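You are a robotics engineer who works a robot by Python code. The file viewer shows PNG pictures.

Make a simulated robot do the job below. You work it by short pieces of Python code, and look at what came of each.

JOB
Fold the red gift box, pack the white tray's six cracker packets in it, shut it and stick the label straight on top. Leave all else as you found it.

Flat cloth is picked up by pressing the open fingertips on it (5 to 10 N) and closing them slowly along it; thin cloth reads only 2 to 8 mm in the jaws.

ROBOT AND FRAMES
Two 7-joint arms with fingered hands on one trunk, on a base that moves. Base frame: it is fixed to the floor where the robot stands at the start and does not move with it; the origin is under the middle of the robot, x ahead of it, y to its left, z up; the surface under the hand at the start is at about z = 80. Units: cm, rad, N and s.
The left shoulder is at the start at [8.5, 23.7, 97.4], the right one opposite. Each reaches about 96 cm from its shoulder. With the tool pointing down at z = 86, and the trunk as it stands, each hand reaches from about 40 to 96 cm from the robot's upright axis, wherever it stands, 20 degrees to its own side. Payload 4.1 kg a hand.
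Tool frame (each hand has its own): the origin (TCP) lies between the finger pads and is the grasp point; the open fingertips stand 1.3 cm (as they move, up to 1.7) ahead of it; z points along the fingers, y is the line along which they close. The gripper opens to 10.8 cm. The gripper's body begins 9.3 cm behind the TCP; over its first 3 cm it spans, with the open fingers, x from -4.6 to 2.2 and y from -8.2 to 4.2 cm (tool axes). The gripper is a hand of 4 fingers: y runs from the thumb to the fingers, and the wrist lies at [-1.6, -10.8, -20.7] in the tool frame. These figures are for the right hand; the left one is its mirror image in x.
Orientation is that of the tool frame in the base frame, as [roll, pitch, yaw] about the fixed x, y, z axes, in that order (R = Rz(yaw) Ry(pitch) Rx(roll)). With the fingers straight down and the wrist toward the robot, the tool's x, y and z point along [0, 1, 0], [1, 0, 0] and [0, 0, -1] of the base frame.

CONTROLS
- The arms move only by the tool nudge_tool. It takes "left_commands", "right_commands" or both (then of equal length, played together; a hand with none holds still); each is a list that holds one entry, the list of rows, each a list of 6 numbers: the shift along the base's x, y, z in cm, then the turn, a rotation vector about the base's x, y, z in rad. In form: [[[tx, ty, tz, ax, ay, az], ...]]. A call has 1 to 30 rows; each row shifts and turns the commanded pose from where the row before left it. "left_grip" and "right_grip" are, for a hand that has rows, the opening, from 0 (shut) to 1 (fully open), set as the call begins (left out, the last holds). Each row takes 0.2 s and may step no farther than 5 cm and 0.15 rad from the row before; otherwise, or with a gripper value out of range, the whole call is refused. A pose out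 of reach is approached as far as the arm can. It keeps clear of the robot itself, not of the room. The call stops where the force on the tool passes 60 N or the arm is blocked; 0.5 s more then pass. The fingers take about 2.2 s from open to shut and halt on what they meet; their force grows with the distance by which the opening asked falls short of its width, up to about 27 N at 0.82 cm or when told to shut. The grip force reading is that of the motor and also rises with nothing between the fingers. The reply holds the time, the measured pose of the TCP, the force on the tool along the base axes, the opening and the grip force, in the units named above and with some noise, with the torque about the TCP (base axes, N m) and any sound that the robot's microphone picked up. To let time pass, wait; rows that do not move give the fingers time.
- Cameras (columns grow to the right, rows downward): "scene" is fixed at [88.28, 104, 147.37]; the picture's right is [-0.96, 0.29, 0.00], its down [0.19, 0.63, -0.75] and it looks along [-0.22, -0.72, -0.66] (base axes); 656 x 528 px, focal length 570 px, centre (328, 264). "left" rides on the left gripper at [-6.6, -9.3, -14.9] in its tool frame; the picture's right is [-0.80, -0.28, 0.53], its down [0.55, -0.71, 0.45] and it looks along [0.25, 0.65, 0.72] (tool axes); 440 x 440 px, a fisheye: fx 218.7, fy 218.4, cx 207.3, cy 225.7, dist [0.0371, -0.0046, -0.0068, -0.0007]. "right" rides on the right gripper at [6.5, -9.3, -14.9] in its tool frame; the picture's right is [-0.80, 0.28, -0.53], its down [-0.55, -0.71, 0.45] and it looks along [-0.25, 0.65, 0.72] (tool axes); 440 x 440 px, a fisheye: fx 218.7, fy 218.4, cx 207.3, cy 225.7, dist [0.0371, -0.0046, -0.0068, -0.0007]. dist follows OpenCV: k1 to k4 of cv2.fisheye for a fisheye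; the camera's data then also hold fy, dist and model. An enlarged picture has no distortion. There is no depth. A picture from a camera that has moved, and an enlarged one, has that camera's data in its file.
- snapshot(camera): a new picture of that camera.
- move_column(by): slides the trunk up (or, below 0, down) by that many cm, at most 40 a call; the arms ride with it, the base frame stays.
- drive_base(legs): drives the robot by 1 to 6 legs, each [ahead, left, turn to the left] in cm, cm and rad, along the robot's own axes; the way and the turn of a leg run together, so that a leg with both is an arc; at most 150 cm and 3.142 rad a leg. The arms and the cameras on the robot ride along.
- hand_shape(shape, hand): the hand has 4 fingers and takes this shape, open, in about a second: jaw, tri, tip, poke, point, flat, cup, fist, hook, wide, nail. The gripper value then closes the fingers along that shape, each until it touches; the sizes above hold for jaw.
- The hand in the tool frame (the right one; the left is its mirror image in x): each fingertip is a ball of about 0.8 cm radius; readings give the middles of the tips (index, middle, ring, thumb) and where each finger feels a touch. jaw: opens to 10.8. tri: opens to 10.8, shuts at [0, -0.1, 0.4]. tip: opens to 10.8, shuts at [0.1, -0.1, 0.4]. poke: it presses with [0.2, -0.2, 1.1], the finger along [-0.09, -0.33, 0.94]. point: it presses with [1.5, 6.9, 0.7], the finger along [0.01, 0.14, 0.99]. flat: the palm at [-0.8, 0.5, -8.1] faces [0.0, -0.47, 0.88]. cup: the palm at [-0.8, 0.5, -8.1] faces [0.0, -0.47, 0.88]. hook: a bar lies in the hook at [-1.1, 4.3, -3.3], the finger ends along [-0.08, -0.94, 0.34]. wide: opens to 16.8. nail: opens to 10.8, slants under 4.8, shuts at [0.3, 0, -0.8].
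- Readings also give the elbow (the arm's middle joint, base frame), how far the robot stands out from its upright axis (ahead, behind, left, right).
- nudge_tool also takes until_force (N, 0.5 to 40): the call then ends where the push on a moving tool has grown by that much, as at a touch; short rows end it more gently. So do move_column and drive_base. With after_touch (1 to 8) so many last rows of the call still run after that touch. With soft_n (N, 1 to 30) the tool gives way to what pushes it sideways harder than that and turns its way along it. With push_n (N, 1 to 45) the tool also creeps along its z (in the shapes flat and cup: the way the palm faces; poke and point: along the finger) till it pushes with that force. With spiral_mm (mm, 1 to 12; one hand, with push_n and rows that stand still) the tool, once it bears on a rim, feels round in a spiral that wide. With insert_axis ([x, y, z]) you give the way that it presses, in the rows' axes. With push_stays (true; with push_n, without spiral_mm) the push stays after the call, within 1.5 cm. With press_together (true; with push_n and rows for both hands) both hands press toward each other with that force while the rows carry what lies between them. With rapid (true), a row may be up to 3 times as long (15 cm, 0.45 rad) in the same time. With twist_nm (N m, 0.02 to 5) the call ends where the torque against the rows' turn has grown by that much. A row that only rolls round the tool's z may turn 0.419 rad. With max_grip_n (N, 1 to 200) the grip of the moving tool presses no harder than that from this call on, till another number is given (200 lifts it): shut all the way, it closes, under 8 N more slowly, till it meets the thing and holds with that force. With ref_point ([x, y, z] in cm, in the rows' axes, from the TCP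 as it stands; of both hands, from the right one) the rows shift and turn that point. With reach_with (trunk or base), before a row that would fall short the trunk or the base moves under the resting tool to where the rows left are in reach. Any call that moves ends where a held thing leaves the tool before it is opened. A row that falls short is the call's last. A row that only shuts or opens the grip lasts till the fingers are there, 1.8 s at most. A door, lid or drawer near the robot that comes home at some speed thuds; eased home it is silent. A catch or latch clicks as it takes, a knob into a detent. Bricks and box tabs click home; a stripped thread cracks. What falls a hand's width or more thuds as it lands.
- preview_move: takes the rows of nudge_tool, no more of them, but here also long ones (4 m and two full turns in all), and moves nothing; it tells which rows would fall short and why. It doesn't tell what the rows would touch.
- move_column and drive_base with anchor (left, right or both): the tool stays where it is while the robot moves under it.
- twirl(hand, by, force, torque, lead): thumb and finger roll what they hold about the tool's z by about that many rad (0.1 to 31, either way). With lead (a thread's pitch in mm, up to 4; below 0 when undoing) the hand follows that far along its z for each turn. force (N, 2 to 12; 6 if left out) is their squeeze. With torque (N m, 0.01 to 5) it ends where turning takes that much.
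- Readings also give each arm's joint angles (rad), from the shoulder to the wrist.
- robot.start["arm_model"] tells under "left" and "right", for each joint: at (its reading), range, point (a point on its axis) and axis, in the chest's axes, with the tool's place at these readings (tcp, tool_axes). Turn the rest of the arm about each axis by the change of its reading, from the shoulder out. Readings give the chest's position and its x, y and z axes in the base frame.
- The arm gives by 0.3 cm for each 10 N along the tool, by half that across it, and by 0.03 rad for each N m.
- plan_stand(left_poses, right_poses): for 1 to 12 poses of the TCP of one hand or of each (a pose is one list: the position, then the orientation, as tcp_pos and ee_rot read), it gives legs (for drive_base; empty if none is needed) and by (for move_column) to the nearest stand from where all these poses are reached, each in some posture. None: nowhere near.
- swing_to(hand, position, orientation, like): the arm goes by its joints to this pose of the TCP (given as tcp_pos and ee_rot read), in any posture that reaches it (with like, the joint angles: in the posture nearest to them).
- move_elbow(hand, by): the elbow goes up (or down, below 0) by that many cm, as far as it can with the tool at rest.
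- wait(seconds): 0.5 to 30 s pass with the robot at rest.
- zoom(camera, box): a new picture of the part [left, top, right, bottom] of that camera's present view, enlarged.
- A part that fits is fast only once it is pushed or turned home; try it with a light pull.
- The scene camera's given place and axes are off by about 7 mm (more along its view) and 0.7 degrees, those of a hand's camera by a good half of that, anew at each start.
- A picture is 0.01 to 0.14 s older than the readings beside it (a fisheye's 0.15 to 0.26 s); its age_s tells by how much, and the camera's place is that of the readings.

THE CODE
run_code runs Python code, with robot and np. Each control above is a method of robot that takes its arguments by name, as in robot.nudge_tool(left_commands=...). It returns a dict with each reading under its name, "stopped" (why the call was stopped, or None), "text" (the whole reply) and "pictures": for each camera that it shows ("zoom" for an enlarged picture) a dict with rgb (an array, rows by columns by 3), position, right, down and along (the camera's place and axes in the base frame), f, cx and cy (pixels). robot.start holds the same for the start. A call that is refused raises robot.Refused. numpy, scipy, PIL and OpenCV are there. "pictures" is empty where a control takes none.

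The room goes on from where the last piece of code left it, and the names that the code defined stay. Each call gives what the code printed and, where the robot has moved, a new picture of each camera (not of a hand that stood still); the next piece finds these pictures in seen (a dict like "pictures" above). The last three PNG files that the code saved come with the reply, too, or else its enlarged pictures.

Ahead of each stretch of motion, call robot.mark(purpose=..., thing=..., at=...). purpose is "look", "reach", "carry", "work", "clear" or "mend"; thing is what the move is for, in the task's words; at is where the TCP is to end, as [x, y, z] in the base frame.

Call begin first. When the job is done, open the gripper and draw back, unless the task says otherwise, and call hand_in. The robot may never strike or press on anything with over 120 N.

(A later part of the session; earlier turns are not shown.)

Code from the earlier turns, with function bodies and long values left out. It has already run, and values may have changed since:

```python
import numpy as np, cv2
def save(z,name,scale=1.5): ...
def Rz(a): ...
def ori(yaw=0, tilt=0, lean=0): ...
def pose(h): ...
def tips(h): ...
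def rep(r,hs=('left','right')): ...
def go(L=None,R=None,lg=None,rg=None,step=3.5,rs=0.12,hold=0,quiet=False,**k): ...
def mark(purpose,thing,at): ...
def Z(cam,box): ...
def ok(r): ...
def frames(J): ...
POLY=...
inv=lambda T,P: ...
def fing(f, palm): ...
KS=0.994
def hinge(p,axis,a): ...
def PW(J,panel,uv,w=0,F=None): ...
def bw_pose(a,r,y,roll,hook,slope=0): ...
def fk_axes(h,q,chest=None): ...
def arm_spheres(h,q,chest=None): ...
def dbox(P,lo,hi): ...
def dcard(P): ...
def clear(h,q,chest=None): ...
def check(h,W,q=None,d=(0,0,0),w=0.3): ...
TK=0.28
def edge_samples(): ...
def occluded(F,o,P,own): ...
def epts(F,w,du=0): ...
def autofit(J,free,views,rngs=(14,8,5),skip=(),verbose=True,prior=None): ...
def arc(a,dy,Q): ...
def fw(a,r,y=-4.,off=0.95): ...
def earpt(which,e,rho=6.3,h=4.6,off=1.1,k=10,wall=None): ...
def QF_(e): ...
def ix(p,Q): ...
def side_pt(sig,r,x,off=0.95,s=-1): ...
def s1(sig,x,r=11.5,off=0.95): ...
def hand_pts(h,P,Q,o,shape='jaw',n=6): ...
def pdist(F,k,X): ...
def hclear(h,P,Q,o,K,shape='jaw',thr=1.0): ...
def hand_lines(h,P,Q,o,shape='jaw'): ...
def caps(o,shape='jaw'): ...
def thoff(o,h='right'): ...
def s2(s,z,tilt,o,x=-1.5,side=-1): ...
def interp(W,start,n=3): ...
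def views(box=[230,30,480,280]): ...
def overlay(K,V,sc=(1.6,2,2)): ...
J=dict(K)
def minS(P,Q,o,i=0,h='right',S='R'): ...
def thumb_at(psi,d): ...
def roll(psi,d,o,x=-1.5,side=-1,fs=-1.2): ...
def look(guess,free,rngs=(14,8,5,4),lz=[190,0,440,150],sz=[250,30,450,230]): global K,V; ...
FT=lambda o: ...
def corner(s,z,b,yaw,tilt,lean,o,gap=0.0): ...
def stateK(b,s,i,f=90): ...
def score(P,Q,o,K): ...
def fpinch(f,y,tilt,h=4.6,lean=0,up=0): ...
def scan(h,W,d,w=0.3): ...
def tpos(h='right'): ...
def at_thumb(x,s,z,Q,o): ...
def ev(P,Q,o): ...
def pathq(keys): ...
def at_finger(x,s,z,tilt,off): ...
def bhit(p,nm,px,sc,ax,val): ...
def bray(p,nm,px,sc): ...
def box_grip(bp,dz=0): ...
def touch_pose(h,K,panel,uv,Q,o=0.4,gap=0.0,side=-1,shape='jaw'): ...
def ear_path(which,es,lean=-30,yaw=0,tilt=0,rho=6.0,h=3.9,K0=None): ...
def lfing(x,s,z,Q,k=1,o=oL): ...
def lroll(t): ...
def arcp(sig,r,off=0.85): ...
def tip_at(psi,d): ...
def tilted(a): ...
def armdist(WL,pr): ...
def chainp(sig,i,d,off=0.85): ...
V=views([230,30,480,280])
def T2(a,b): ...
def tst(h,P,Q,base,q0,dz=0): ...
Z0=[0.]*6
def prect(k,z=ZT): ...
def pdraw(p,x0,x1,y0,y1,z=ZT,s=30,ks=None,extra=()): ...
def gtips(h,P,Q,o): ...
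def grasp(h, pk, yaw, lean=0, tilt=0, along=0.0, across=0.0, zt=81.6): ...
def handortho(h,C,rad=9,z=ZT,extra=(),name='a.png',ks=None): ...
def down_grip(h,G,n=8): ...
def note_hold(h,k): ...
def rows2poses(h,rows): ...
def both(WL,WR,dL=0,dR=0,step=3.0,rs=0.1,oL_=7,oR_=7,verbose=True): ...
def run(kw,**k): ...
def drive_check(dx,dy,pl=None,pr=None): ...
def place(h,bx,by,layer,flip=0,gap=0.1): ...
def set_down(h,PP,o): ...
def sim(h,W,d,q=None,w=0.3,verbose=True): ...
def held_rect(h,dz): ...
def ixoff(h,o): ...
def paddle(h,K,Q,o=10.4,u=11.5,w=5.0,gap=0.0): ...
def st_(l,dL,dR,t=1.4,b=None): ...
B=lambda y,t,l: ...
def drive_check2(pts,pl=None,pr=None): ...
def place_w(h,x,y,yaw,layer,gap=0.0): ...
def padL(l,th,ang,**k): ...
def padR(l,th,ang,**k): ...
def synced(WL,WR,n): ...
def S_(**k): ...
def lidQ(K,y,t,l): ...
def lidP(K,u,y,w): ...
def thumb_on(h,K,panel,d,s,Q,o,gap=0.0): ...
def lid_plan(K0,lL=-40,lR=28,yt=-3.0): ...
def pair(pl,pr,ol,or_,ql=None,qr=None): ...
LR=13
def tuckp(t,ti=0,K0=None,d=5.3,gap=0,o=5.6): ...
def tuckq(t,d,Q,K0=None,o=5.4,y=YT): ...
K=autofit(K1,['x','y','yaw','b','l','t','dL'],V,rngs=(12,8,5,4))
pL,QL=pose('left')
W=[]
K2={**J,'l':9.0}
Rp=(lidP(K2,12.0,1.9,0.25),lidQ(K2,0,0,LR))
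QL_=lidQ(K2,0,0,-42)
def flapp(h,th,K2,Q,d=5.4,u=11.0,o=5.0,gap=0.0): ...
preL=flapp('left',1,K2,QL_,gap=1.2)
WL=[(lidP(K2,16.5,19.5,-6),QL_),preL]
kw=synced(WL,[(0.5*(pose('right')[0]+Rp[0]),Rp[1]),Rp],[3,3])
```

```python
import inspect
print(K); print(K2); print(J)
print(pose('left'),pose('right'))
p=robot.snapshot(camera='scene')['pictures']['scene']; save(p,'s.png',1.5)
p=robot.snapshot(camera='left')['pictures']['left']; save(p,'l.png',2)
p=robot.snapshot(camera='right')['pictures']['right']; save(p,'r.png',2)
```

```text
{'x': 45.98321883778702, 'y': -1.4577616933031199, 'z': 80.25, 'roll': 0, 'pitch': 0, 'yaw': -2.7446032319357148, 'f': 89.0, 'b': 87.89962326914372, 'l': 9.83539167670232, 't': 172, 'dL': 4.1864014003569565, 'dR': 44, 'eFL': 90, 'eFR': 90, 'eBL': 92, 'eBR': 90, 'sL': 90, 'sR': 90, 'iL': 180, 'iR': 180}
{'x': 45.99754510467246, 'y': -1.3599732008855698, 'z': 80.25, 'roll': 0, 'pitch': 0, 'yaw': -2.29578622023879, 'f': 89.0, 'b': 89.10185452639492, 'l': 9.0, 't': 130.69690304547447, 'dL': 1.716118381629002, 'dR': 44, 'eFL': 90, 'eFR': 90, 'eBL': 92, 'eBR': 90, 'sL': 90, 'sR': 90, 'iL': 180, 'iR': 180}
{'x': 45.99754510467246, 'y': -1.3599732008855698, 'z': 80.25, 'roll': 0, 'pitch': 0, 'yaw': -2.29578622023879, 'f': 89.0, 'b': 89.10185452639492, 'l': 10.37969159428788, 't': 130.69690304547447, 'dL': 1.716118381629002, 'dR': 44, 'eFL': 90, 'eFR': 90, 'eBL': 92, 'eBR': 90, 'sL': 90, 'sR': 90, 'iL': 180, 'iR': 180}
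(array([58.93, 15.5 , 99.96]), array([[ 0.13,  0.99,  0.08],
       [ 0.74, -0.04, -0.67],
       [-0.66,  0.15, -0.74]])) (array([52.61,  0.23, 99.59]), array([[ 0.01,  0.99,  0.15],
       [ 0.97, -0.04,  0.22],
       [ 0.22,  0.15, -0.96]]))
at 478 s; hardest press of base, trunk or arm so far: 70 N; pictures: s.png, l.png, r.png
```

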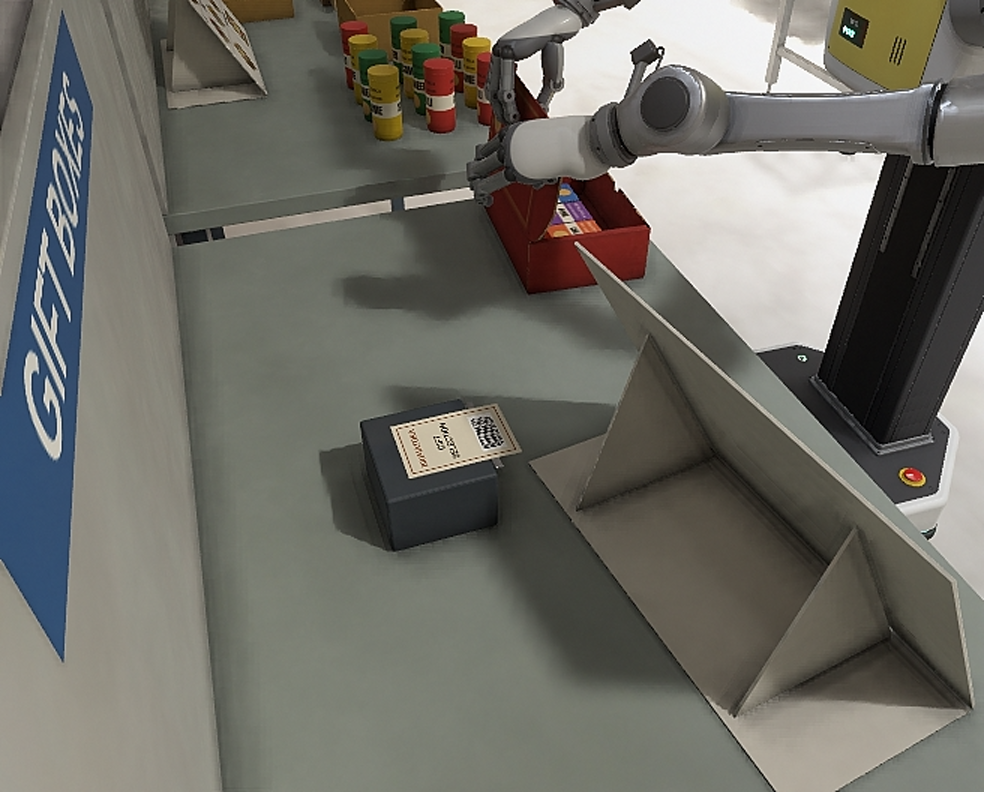

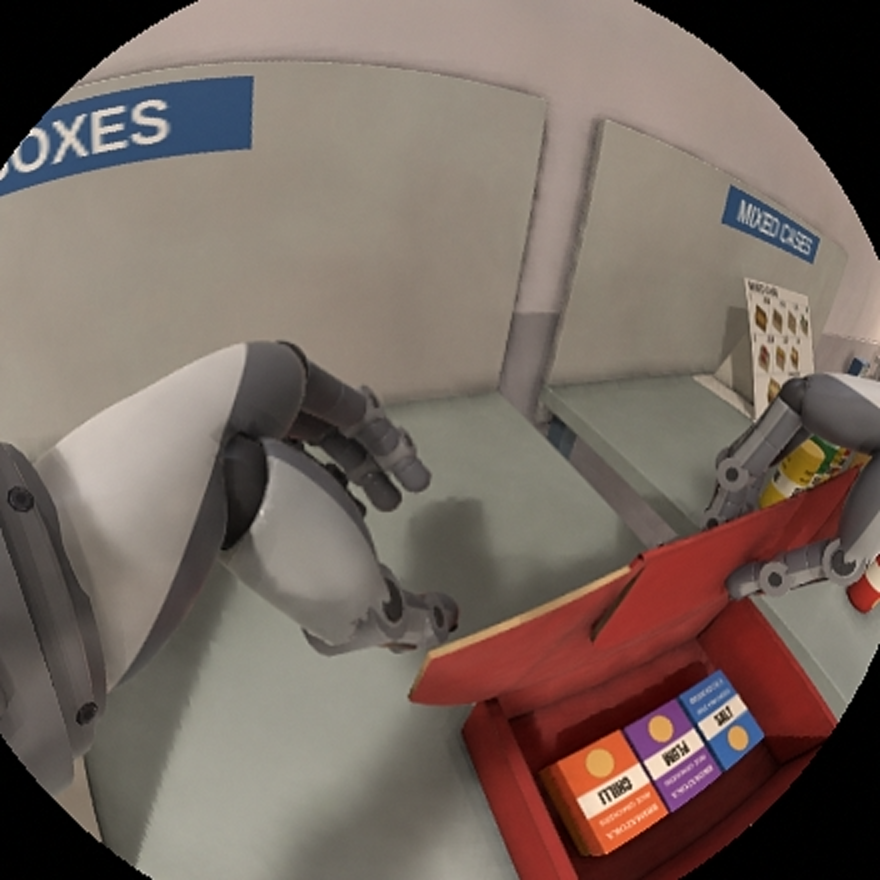

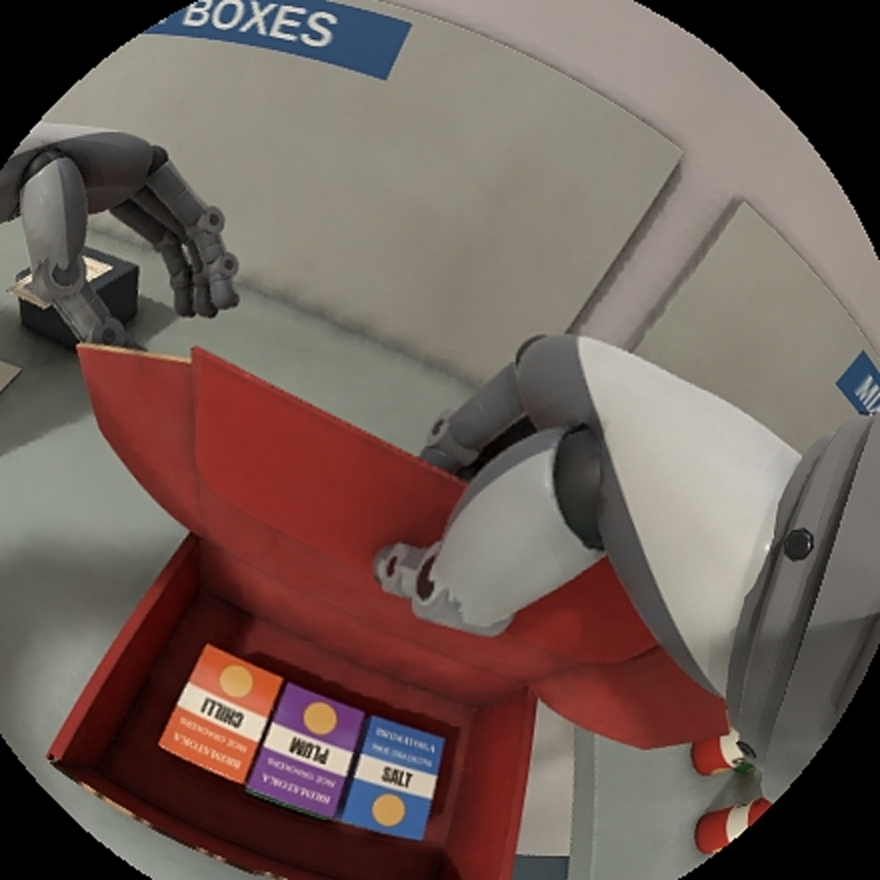

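```python
J.update(K); BP=np.array([J['x'],J['y'],J['yaw']])
print(tips('left'),tips('right'))
print(inv(frames(K2)['dL'],np.array(tips('left'))), inv(frames(K)['dL'],np.array(tips('left'))))
print(inv(frames(K2)['l'],np.array(tips('right'))), inv(frames(K)['l'],np.array(tips('right'))))
for th in [0,20,45,70,90,110,125,138,150]:
    P,Q=flapp('left',th,K2,QL_)
    print(th,P.round(1),hclear('left',P,Q,5,{**K2,'dL':th,'t':175},thr=1.5))
```

```text
[[ 62.12  14.5  100.68]
 [ 62.37  15.85  99.48]
 [ 62.57  17.42  98.59]
 [ 55.66  15.65  99.06]] [[53.37  1.07 99.63]
 [53.42 -0.67 99.13]
 [53.45 -2.45 99.22]
 [51.43  0.37 99.35]]
[[27.87 16.24 -8.96]
 [26.66 17.59 -9.03]
 [25.76 19.16 -9.09]
 [27.19 17.32 -2.32]] [[27.97 16.1  -8.8 ]
 [26.76 17.45 -8.92]
 [25.86 19.02 -9.04]
 [27.25 17.42 -2.21]]
[[27.99  2.72 -0.55]
 [27.48  0.98 -0.6 ]
 [27.56 -0.79 -0.71]
 [27.99  1.95  1.38]] [[28.02  2.88 -0.3 ]
 [27.5   1.14 -0.37]
 [27.59 -0.63 -0.5 ]
 [28.    2.09  1.62]]
0 [57.8 15.7 99.9] {'dL': ('th1', -0.6)}
20 [56.  15.7 99.7] {'dL': ('th2', 0.0)}
45 [53.8 14.9 99.4] {'dL': ('th2', 0.0)}
70 [52.1 13.2 99.1] {'dL': ('th2', 0.0)}
90 [51.4 11.5 99. ] {'l': ('ix3', 0.4), 't': ('ix3', 0.8), 'dL': ('th2', 0.0)}
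110 [51.3  9.6 99. ] {'l': ('ix3', 0.4), 't': ('ix3', 0.7), 'dL': ('th2', 0.0)}
125 [51.7  8.2 99.1] {'l': ('ix3', 0.8), 't': ('ix3', 1.2), 'dL': ('th2', 0.0)}
138 [52.3  7.1 99.2] {'l': ('ri3', 1.4), 'dL': ('th2', 0.0)}
150 [53.1  6.3 99.3] {'dL': ('th2', 0.0)}
at 478 s; hardest press of base, trunk or arm so far: 70 N; pictures: none, as the robot has not moved
```

```python
W=[flapp('left',th,K2,QL_) for th in [0,15,30,45,60,75,90,105,120]]
kw=both(W,[pose('right')],step=1.6,oL_=5,oR_=1)
mark('work','left dust flap of the lid',W[-1][0])
r=ok(go(L=W,step=1.6,hold=2)); rep(r,['right'])
```

```text
8 rows; min armdist,cardL,cardR,tableL,tableR,tubes,-err [ 4.8 13.4 38.3 20.7 25.6 41.4 -0. ] [7 0 0 7 0 0 1]
t 480.4 stopped: None
  left p [51.44, 9.07, 99.28] rot [2.95, 0.726, 1.401] F [-1.7, 7.4, -0.7] T [0.08, 0.01, -0.21] open 5.24 ff 0.1
  | left_mean force: [-0.29, 6.93, 0.39]
  | left_touch: [-, -, -, [-0.12, -3.31, 0.74]]
  | right_mean force: [0.69, -5.91, 1.35]
  | right_touch: [[0.7, -0.08, 0.2], [-1.04, 0.24, 0.45], [-2.85, 0.51, -0.05], [0.15, -0.92, 0.3]]
  | left joints allow a turn about the tool's z of: [6.283, -2.094]
  | hardest press of base, trunk or arm so far: 70 N
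  | stops so far: 1
t 480.4 stopped: None
  right p [52.66, -0.01, 99.53] rot [2.99, -0.223, 1.574] F [0.3, -5.0, 1.4] T [-0.01, -0.01, 0.3] open 0.72 ff 27.6
  | left_mean force: [-0.29, 6.93, 0.39]
  | left_touch: [-, -, -, [-0.12, -3.31, 0.74]]
  | right_mean force: [0.69, -5.91, 1.35]
  | right_touch: [[0.7, -0.08, 0.2], [-1.04, 0.24, 0.45], [-2.85, 0.51, -0.05], [0.15, -0.92, 0.3]]
  | left joints allow a turn about the tool's z of: [6.283, -2.094]
  | hardest press of base, trunk or arm so far: 70 N
  | stops so far: 1
at 480 s; hardest press of base, trunk or arm so far: 70 N; pictures: scene, left
```

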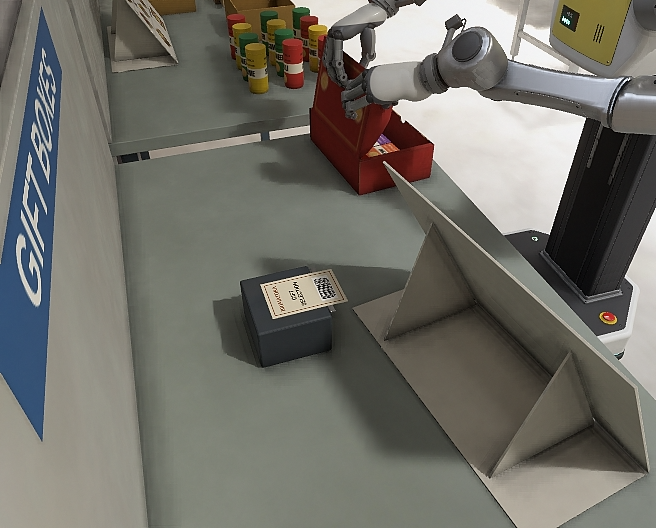

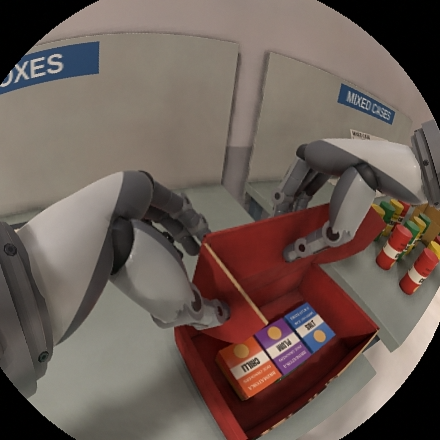

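```python
print(tips('left'),tips('right'))
look(dict(dL=100,t=172),['x','y','yaw','b','l','dL'],lz=[150,170,420,440])
print({k:round(float(v),2) for k,v in K.items()})
print(inv(frames(K)['l'],np.array(tips('left'))))
print(inv(frames(K)['l'],np.array(tips('right'))))
```

```text
[[54.63  8.07 99.99]
 [54.88  9.41 98.79]
 [55.09 10.96 97.89]
 [47.94  9.25 98.36]] [[53.05  0.83 99.51]
 [53.41 -0.85 99.08]
 [53.66 -2.74 99.09]
 [51.13  0.07 99.14]]
x=46.47(0.0) y=-2.53(0.0) yaw=4.74(0.2) b=93.95(1.1) l=4.34(1.5) dL=109.48(0.8) n [43, 56, 30, 53] med 0.64
{'x': 46.47, 'y': -2.53, 'z': 80.25, 'roll': 0.0, 'pitch': 0.0, 'yaw': 4.74, 'f': 89.0, 'b': 93.95, 'l': 4.34, 't': 172.0, 'dL': 109.48, 'dR': 44.0, 'eFL': 90.0, 'eFR': 90.0, 'eBL': 92.0, 'eBR': 90.0, 'sL': 90.0, 'sR': 90.0, 'iL': 180.0, 'iR': 180.0}
[[28.02  9.89 -3.03]
 [26.78 11.2  -3.21]
 [25.83 12.73 -3.41]
 [27.35 11.62  3.71]]
[[27.86  2.8  -0.81]
 [27.4   1.1  -0.96]
 [27.39 -0.8  -1.06]
 [27.78  2.21  1.2 ]]
at 480 s; hardest press of base, trunk or arm so far: 70 N; pictures: a.png, b.png, c.png
```

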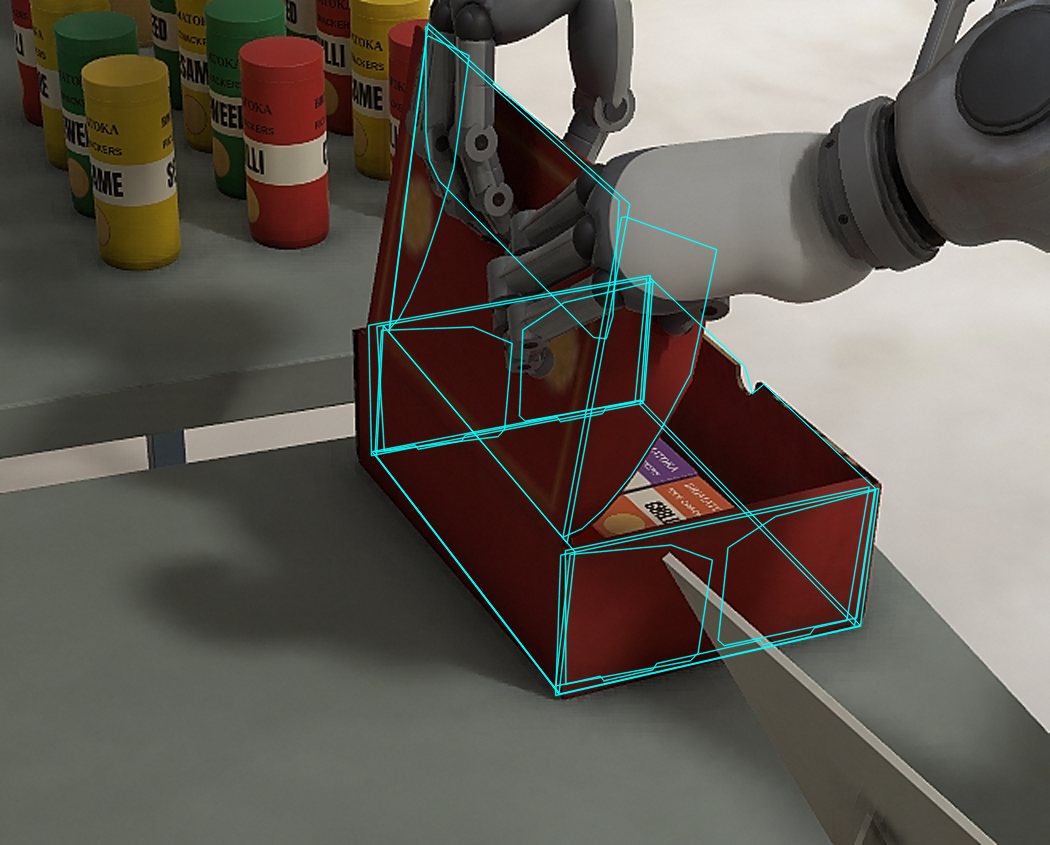

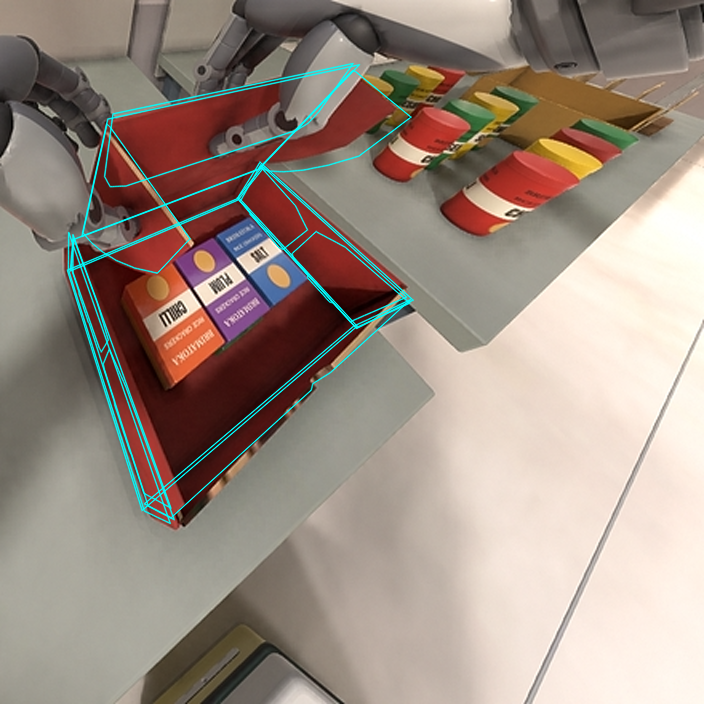

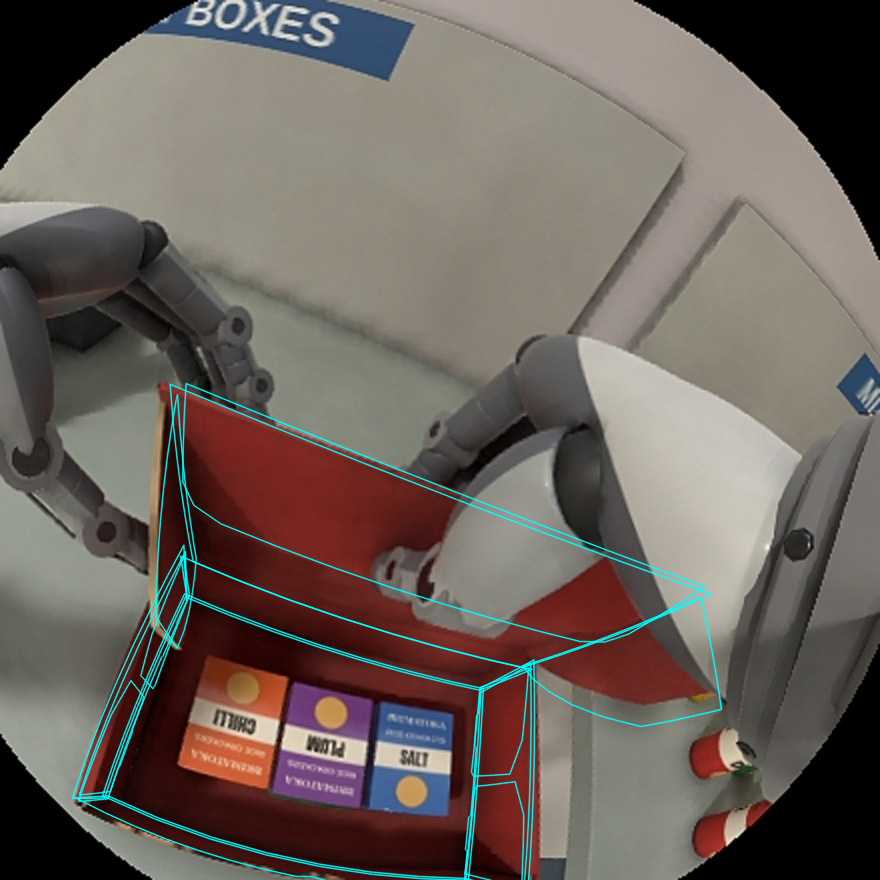

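```python
K=dict(J); K.update(dict(x=46.6,y=-2.6,yaw=7.5,b=89,l=12,dL=109,t=172))
K=autofit(K,['x','y','yaw','l','dL'],V,rngs=(10,8,5,4))
K=autofit(K,['x','y','yaw','b','l','dL','dR','roll'],V,rngs=(5,4,3))
overlay(K,[V[0],V[3],V[2]],(1.6,1.6,2))
print(inv(frames(K)['l'],np.array(tips('left'))))
print(inv(frames(K)['l'],np.array(tips('right'))))
```

```text
x=46.80(0.0) y=-2.65(0.0) yaw=7.32(0.1) l=11.27(0.1) dL=108.46(0.6) n [70, 85, 32, 84] med 0.42
x=46.81(0.0) y=-2.65(0.0) yaw=7.20(0.1) b=89.85(0.4) l=10.31(0.6) dL=108.54(0.7) dR=40.28(0.8) roll=0.08(0.1) n [56, 34, 11, 36] med 0.19
[[27.97  9.68 -2.94]
 [26.71 10.98 -3.14]
 [25.75 12.49 -3.37]
 [27.51 11.69  3.73]]
[[27.94  2.69 -0.43]
 [27.5   0.98 -0.49]
 [27.5  -0.92 -0.51]
 [27.93  2.18  1.61]]
at 480 s; hardest press of base, trunk or arm so far: 70 N; pictures: a.png, b.png, c.png
```

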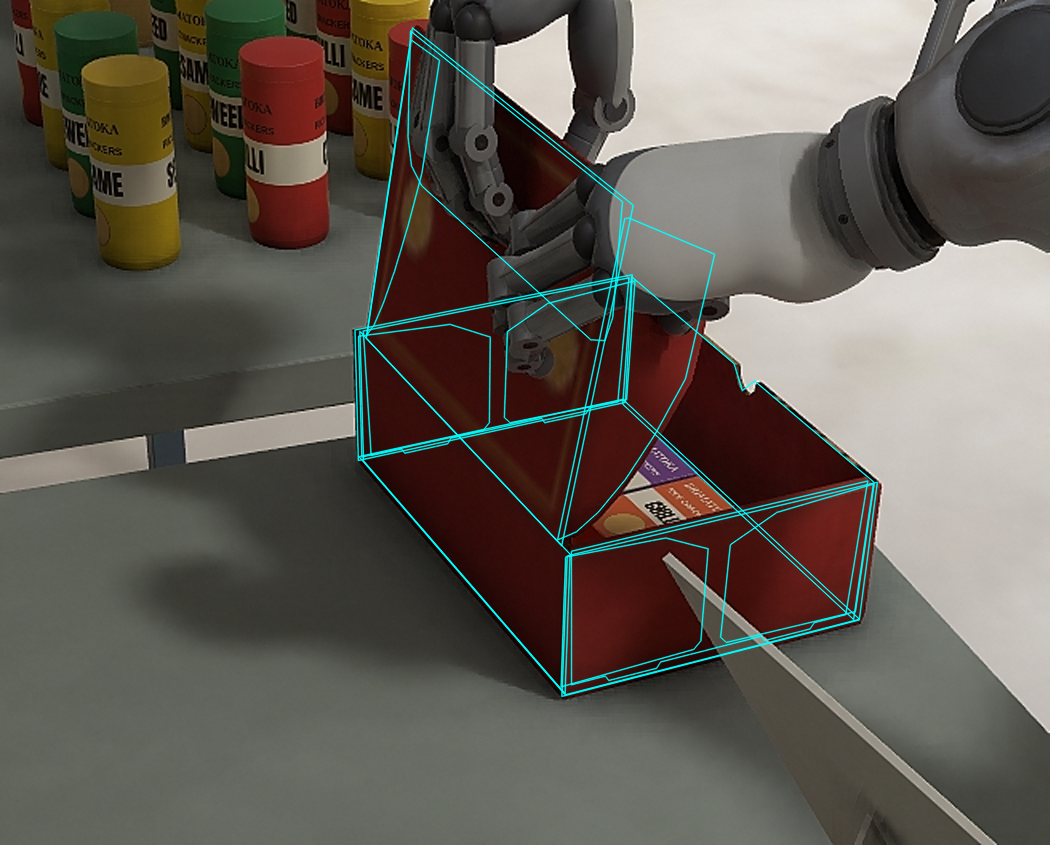

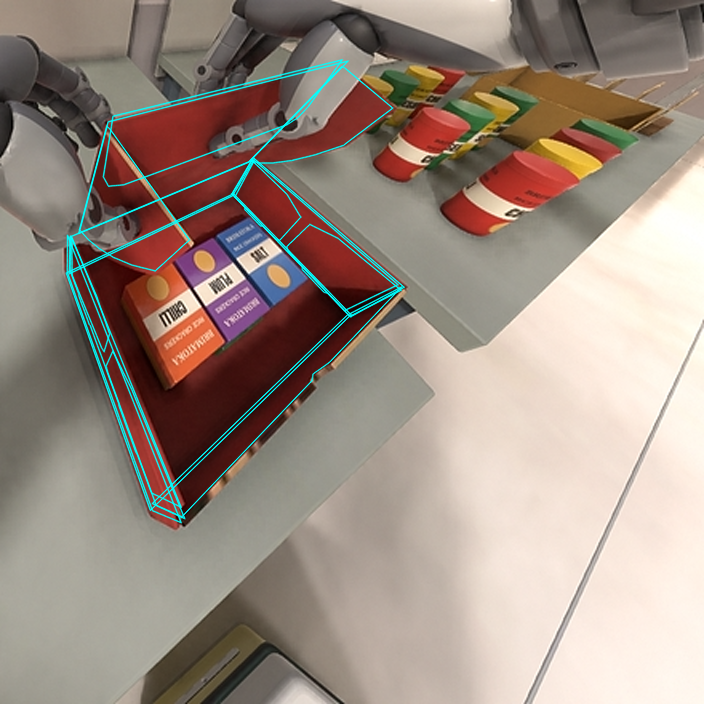

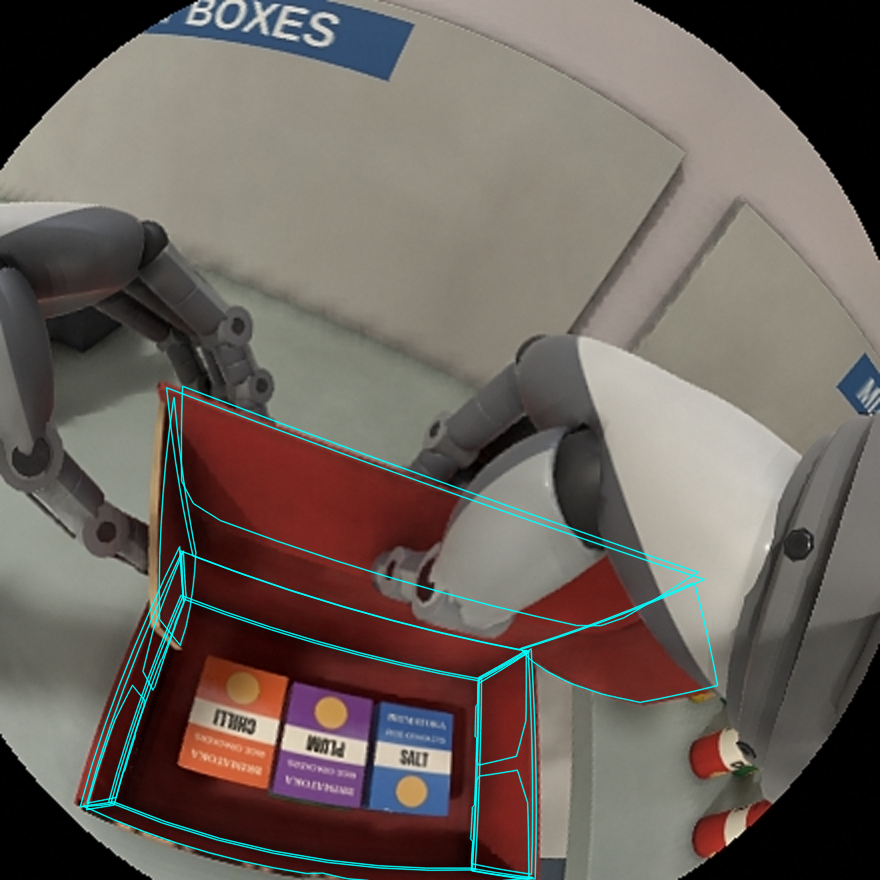

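```python
J.update(K); BP=np.array([J['x'],J['y'],J['yaw']])
def rot_about(K,C,dy):
    K3=dict(K); v=Rz(dy)@np.array([K['x']-C[0],K['y']-C[1],0]); K3.update(x=C[0]+v[0],y=C[1]+v[1],yaw=K['yaw']+dy); return K3
C=pose('right')[0]
Ka=rot_about(K,C,-2); Kb=rot_about(K,C,-4); Kc=rot_about(K,C,-5)
for k_ in (Ka,Kb,Kc): k_['l']-=1.0
W=[flapp('left',116,Ka,QL_,d=4.8),flapp('left',127,Kb,QL_,d=5.2),flapp('left',138,Kc,QL_,d=5.2)]
for w,k_,th in zip(W,(Ka,Kb,Kc),(116,127,138)): print(w[0].round(2),hclear('left',w[0],w[1],5,{**k_,'dL':th},thr=1.5))
print(lidP(Kc,11.5,7.7,0.5))
kw=both(W,[pose('right')],step=1.2,oL_=5,oR_=1)
r=ok(go(L=W,step=1.0,hold=2)); rep(r,['right'])
look(dict(Kc,dL=135),['x','y','yaw','l','dL'],lz=[150,170,420,440])
print(inv(frames(K)['l'],np.array(tips('left'))))
print(inv(frames(K)['l'],np.array(tips('right'))))
```

```text
[51.02  8.41 99.04] {'l': ('ix3', 0.9), 't': ('ix3', 1.5), 'dL': ('th2', 0.0)}
[51.38  7.47 99.03] {'l': ('ix3', 0.9), 'dL': ('th2', 0.0)}
[52.07  6.71 99.12] {'l': ('ix3', 1.5), 'dL': ('th2', 0.0)}
[52.26  5.72 99.14]
3 rows; min armdist,cardL,cardR,tableL,tableR,tubes,-err [ 3.2 22.  38.6 20.6 25.6 41.1 -0. ] [2 0 0 0 0 0 0]
t 481.9 stopped: None
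  left p [51.93, 7.36, 99.13] rot [2.957, 0.719, 1.39] F [-11.3, 23.2, 2.2] T [0.24, 0.2, -0.89] open 5.72 ff 0.1
  | left_mean force: [-8.72, 22.68, 1.7]
  | left_touch: [-, -, -, [0.05, -3.84, 0.68]]
  | right_mean force: [8.36, -21.22, 1.32]
  | right_touch: [[0.83, 0.0, 0.19], [-1.14, 0.47, 0.49], [-2.84, 0.88, 0.19], [0.14, -0.85, 0.22]]
  | left joints allow a turn about the tool's z of: [6.283, -2.793]
  | hardest press of base, trunk or arm so far: 70 N
  | stops so far: 1
t 481.9 stopped: None
  right p [53.03, -0.53, 99.56] rot [2.984, -0.213, 1.57] F [11.2, -21.3, 1.5] T [-0.15, -0.09, 0.32] open 0.72 ff 26.9
  | left_mean force: [-8.72, 22.68, 1.7]
  | left_touch: [-, -, -, [0.05, -3.84, 0.68]]
  | right_mean force: [8.36, -21.22, 1.32]
  | right_touch: [[0.83, 0.0, 0.19], [-1.14, 0.47, 0.49], [-2.84, 0.88, 0.19], [0.14, -0.85, 0.22]]
  | left joints allow a turn about the tool's z of: [6.283, -2.793]
  | hardest press of base, trunk or arm so far: 70 N
  | stops so far: 1
x=47.35(0.0) y=-3.87(0.0) yaw=8.63(0.2) l=11.59(0.1) dL=164.73(19.2) n [45, 52, 25, 46] med 0.60
[[27.72  8.91 -3.26]
 [26.46 10.2  -3.48]
 [25.49 11.71 -3.75]
 [27.32 11.42  3.9 ]]
[[27.93  3.3  -0.86]
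 [27.4   1.3  -0.89]
 [27.42 -0.41 -0.98]
 [28.04  2.7   1.05]]
at 482 s; hardest press of base, trunk or arm so far: 70 N; pictures: scene, right, left, a.png, b.png, c.png
```

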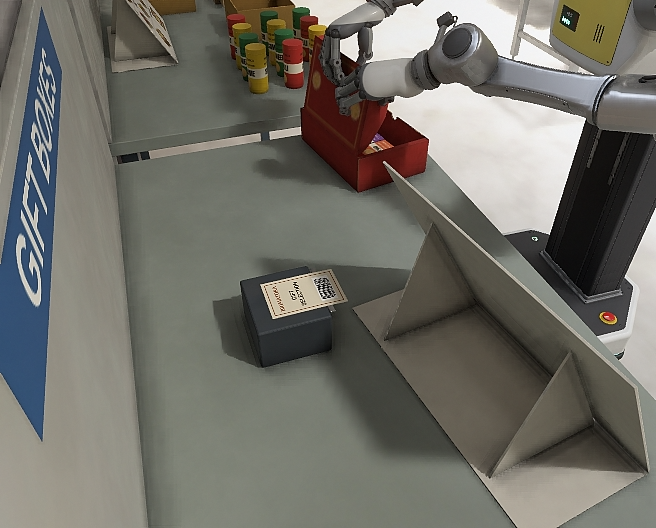

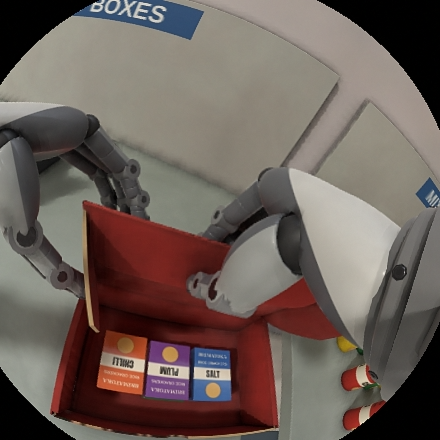

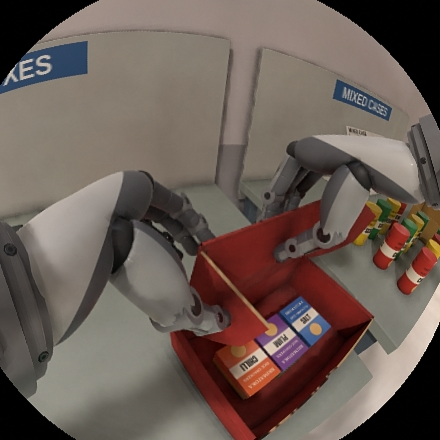

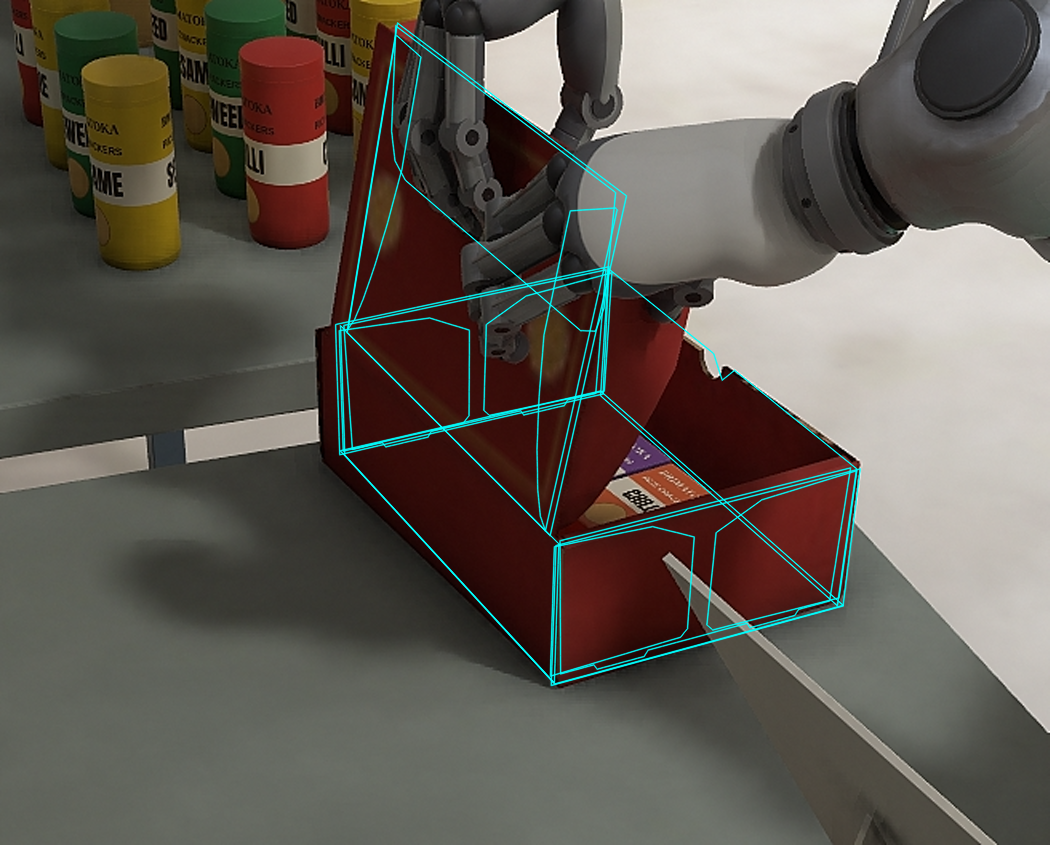

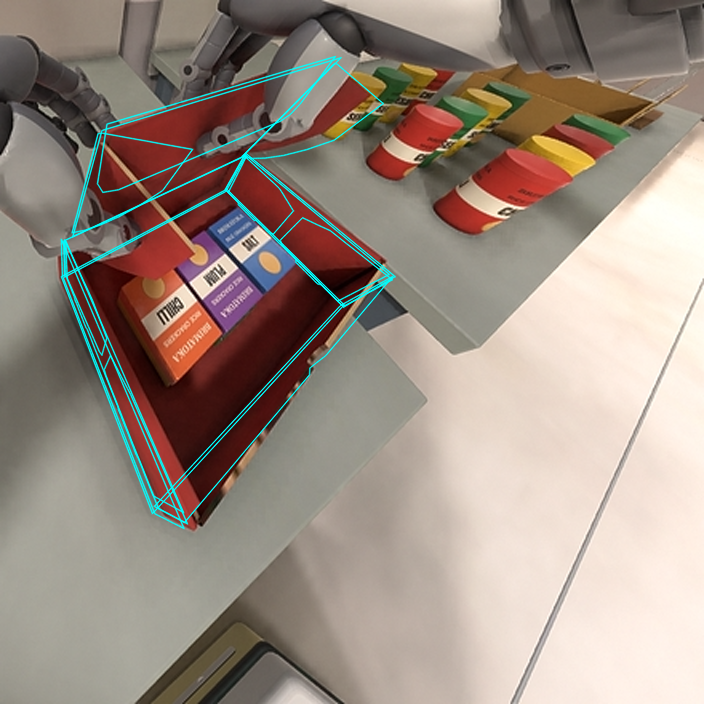

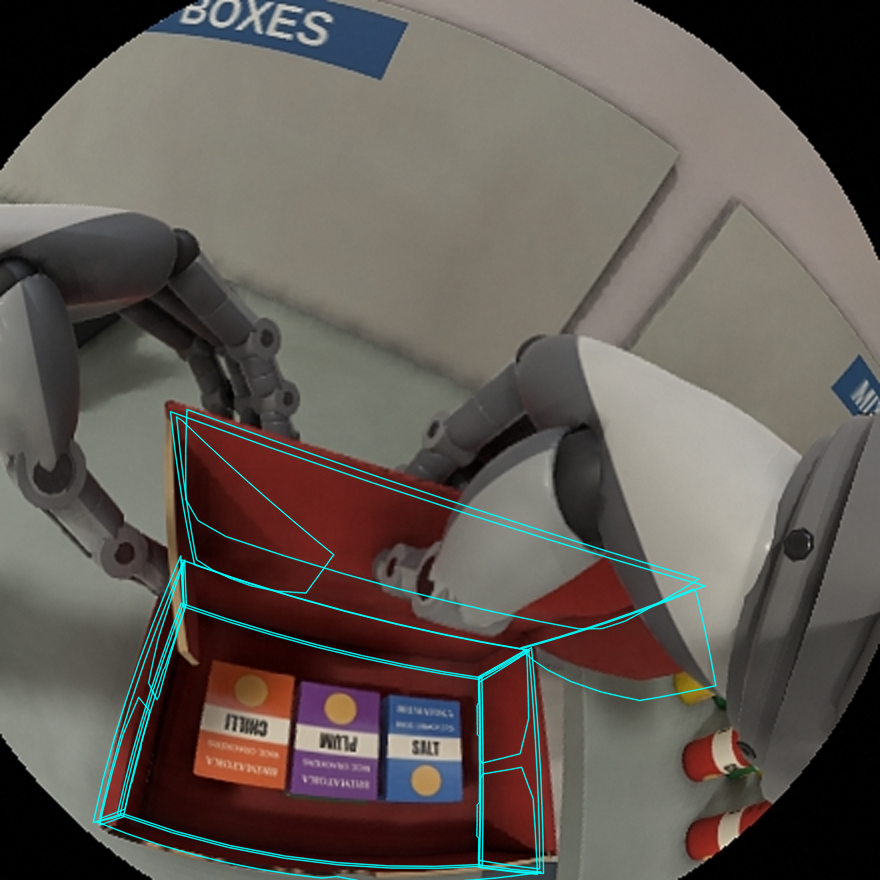

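```python
import time; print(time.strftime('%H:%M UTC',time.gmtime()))
K=dict(J); K.update(dict(x=47.6,y=-3.9,yaw=11.5,b=89.5,l=12,dL=110,t=172,dR=40))
K=autofit(K,['x','y','yaw','l','dL'],V,rngs=(10,8,5,4))
K=autofit(K,['x','y','yaw','b','l','dL','dR'],V,rngs=(5,4,3))
overlay(K,[V[0],V[3],V[2]],(1.6,1.6,2))
print(inv(frames(K)['l'],np.array(tips('left'))))
print(inv(frames(K)['l'],np.array(tips('right'))))
print(POLY['dL'],POLY['t'],POLY['l'],TK)
z=Z('right',[50,180,200,350]); save(z,'a.png',1.6)
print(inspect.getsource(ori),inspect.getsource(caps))
```

```text
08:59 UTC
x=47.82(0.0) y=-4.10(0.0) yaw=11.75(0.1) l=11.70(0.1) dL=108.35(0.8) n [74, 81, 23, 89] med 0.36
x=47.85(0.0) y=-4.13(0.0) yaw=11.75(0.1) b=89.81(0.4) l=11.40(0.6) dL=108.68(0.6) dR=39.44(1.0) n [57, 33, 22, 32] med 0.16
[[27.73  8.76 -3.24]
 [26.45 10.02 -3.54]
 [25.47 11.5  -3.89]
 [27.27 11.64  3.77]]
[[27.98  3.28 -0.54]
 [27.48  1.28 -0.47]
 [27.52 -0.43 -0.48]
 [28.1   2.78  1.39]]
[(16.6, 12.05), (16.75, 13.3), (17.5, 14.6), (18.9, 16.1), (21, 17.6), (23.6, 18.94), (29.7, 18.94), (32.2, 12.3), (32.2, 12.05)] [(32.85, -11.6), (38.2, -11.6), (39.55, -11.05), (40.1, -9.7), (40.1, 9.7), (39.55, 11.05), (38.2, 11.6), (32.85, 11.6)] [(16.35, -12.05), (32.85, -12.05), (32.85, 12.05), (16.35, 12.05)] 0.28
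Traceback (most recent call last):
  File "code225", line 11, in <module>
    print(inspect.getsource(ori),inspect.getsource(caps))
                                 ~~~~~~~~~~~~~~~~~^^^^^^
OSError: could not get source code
at 482 s; hardest press of base, trunk or arm so far: 70 N; pictures: b.png, c.png, a.png
```

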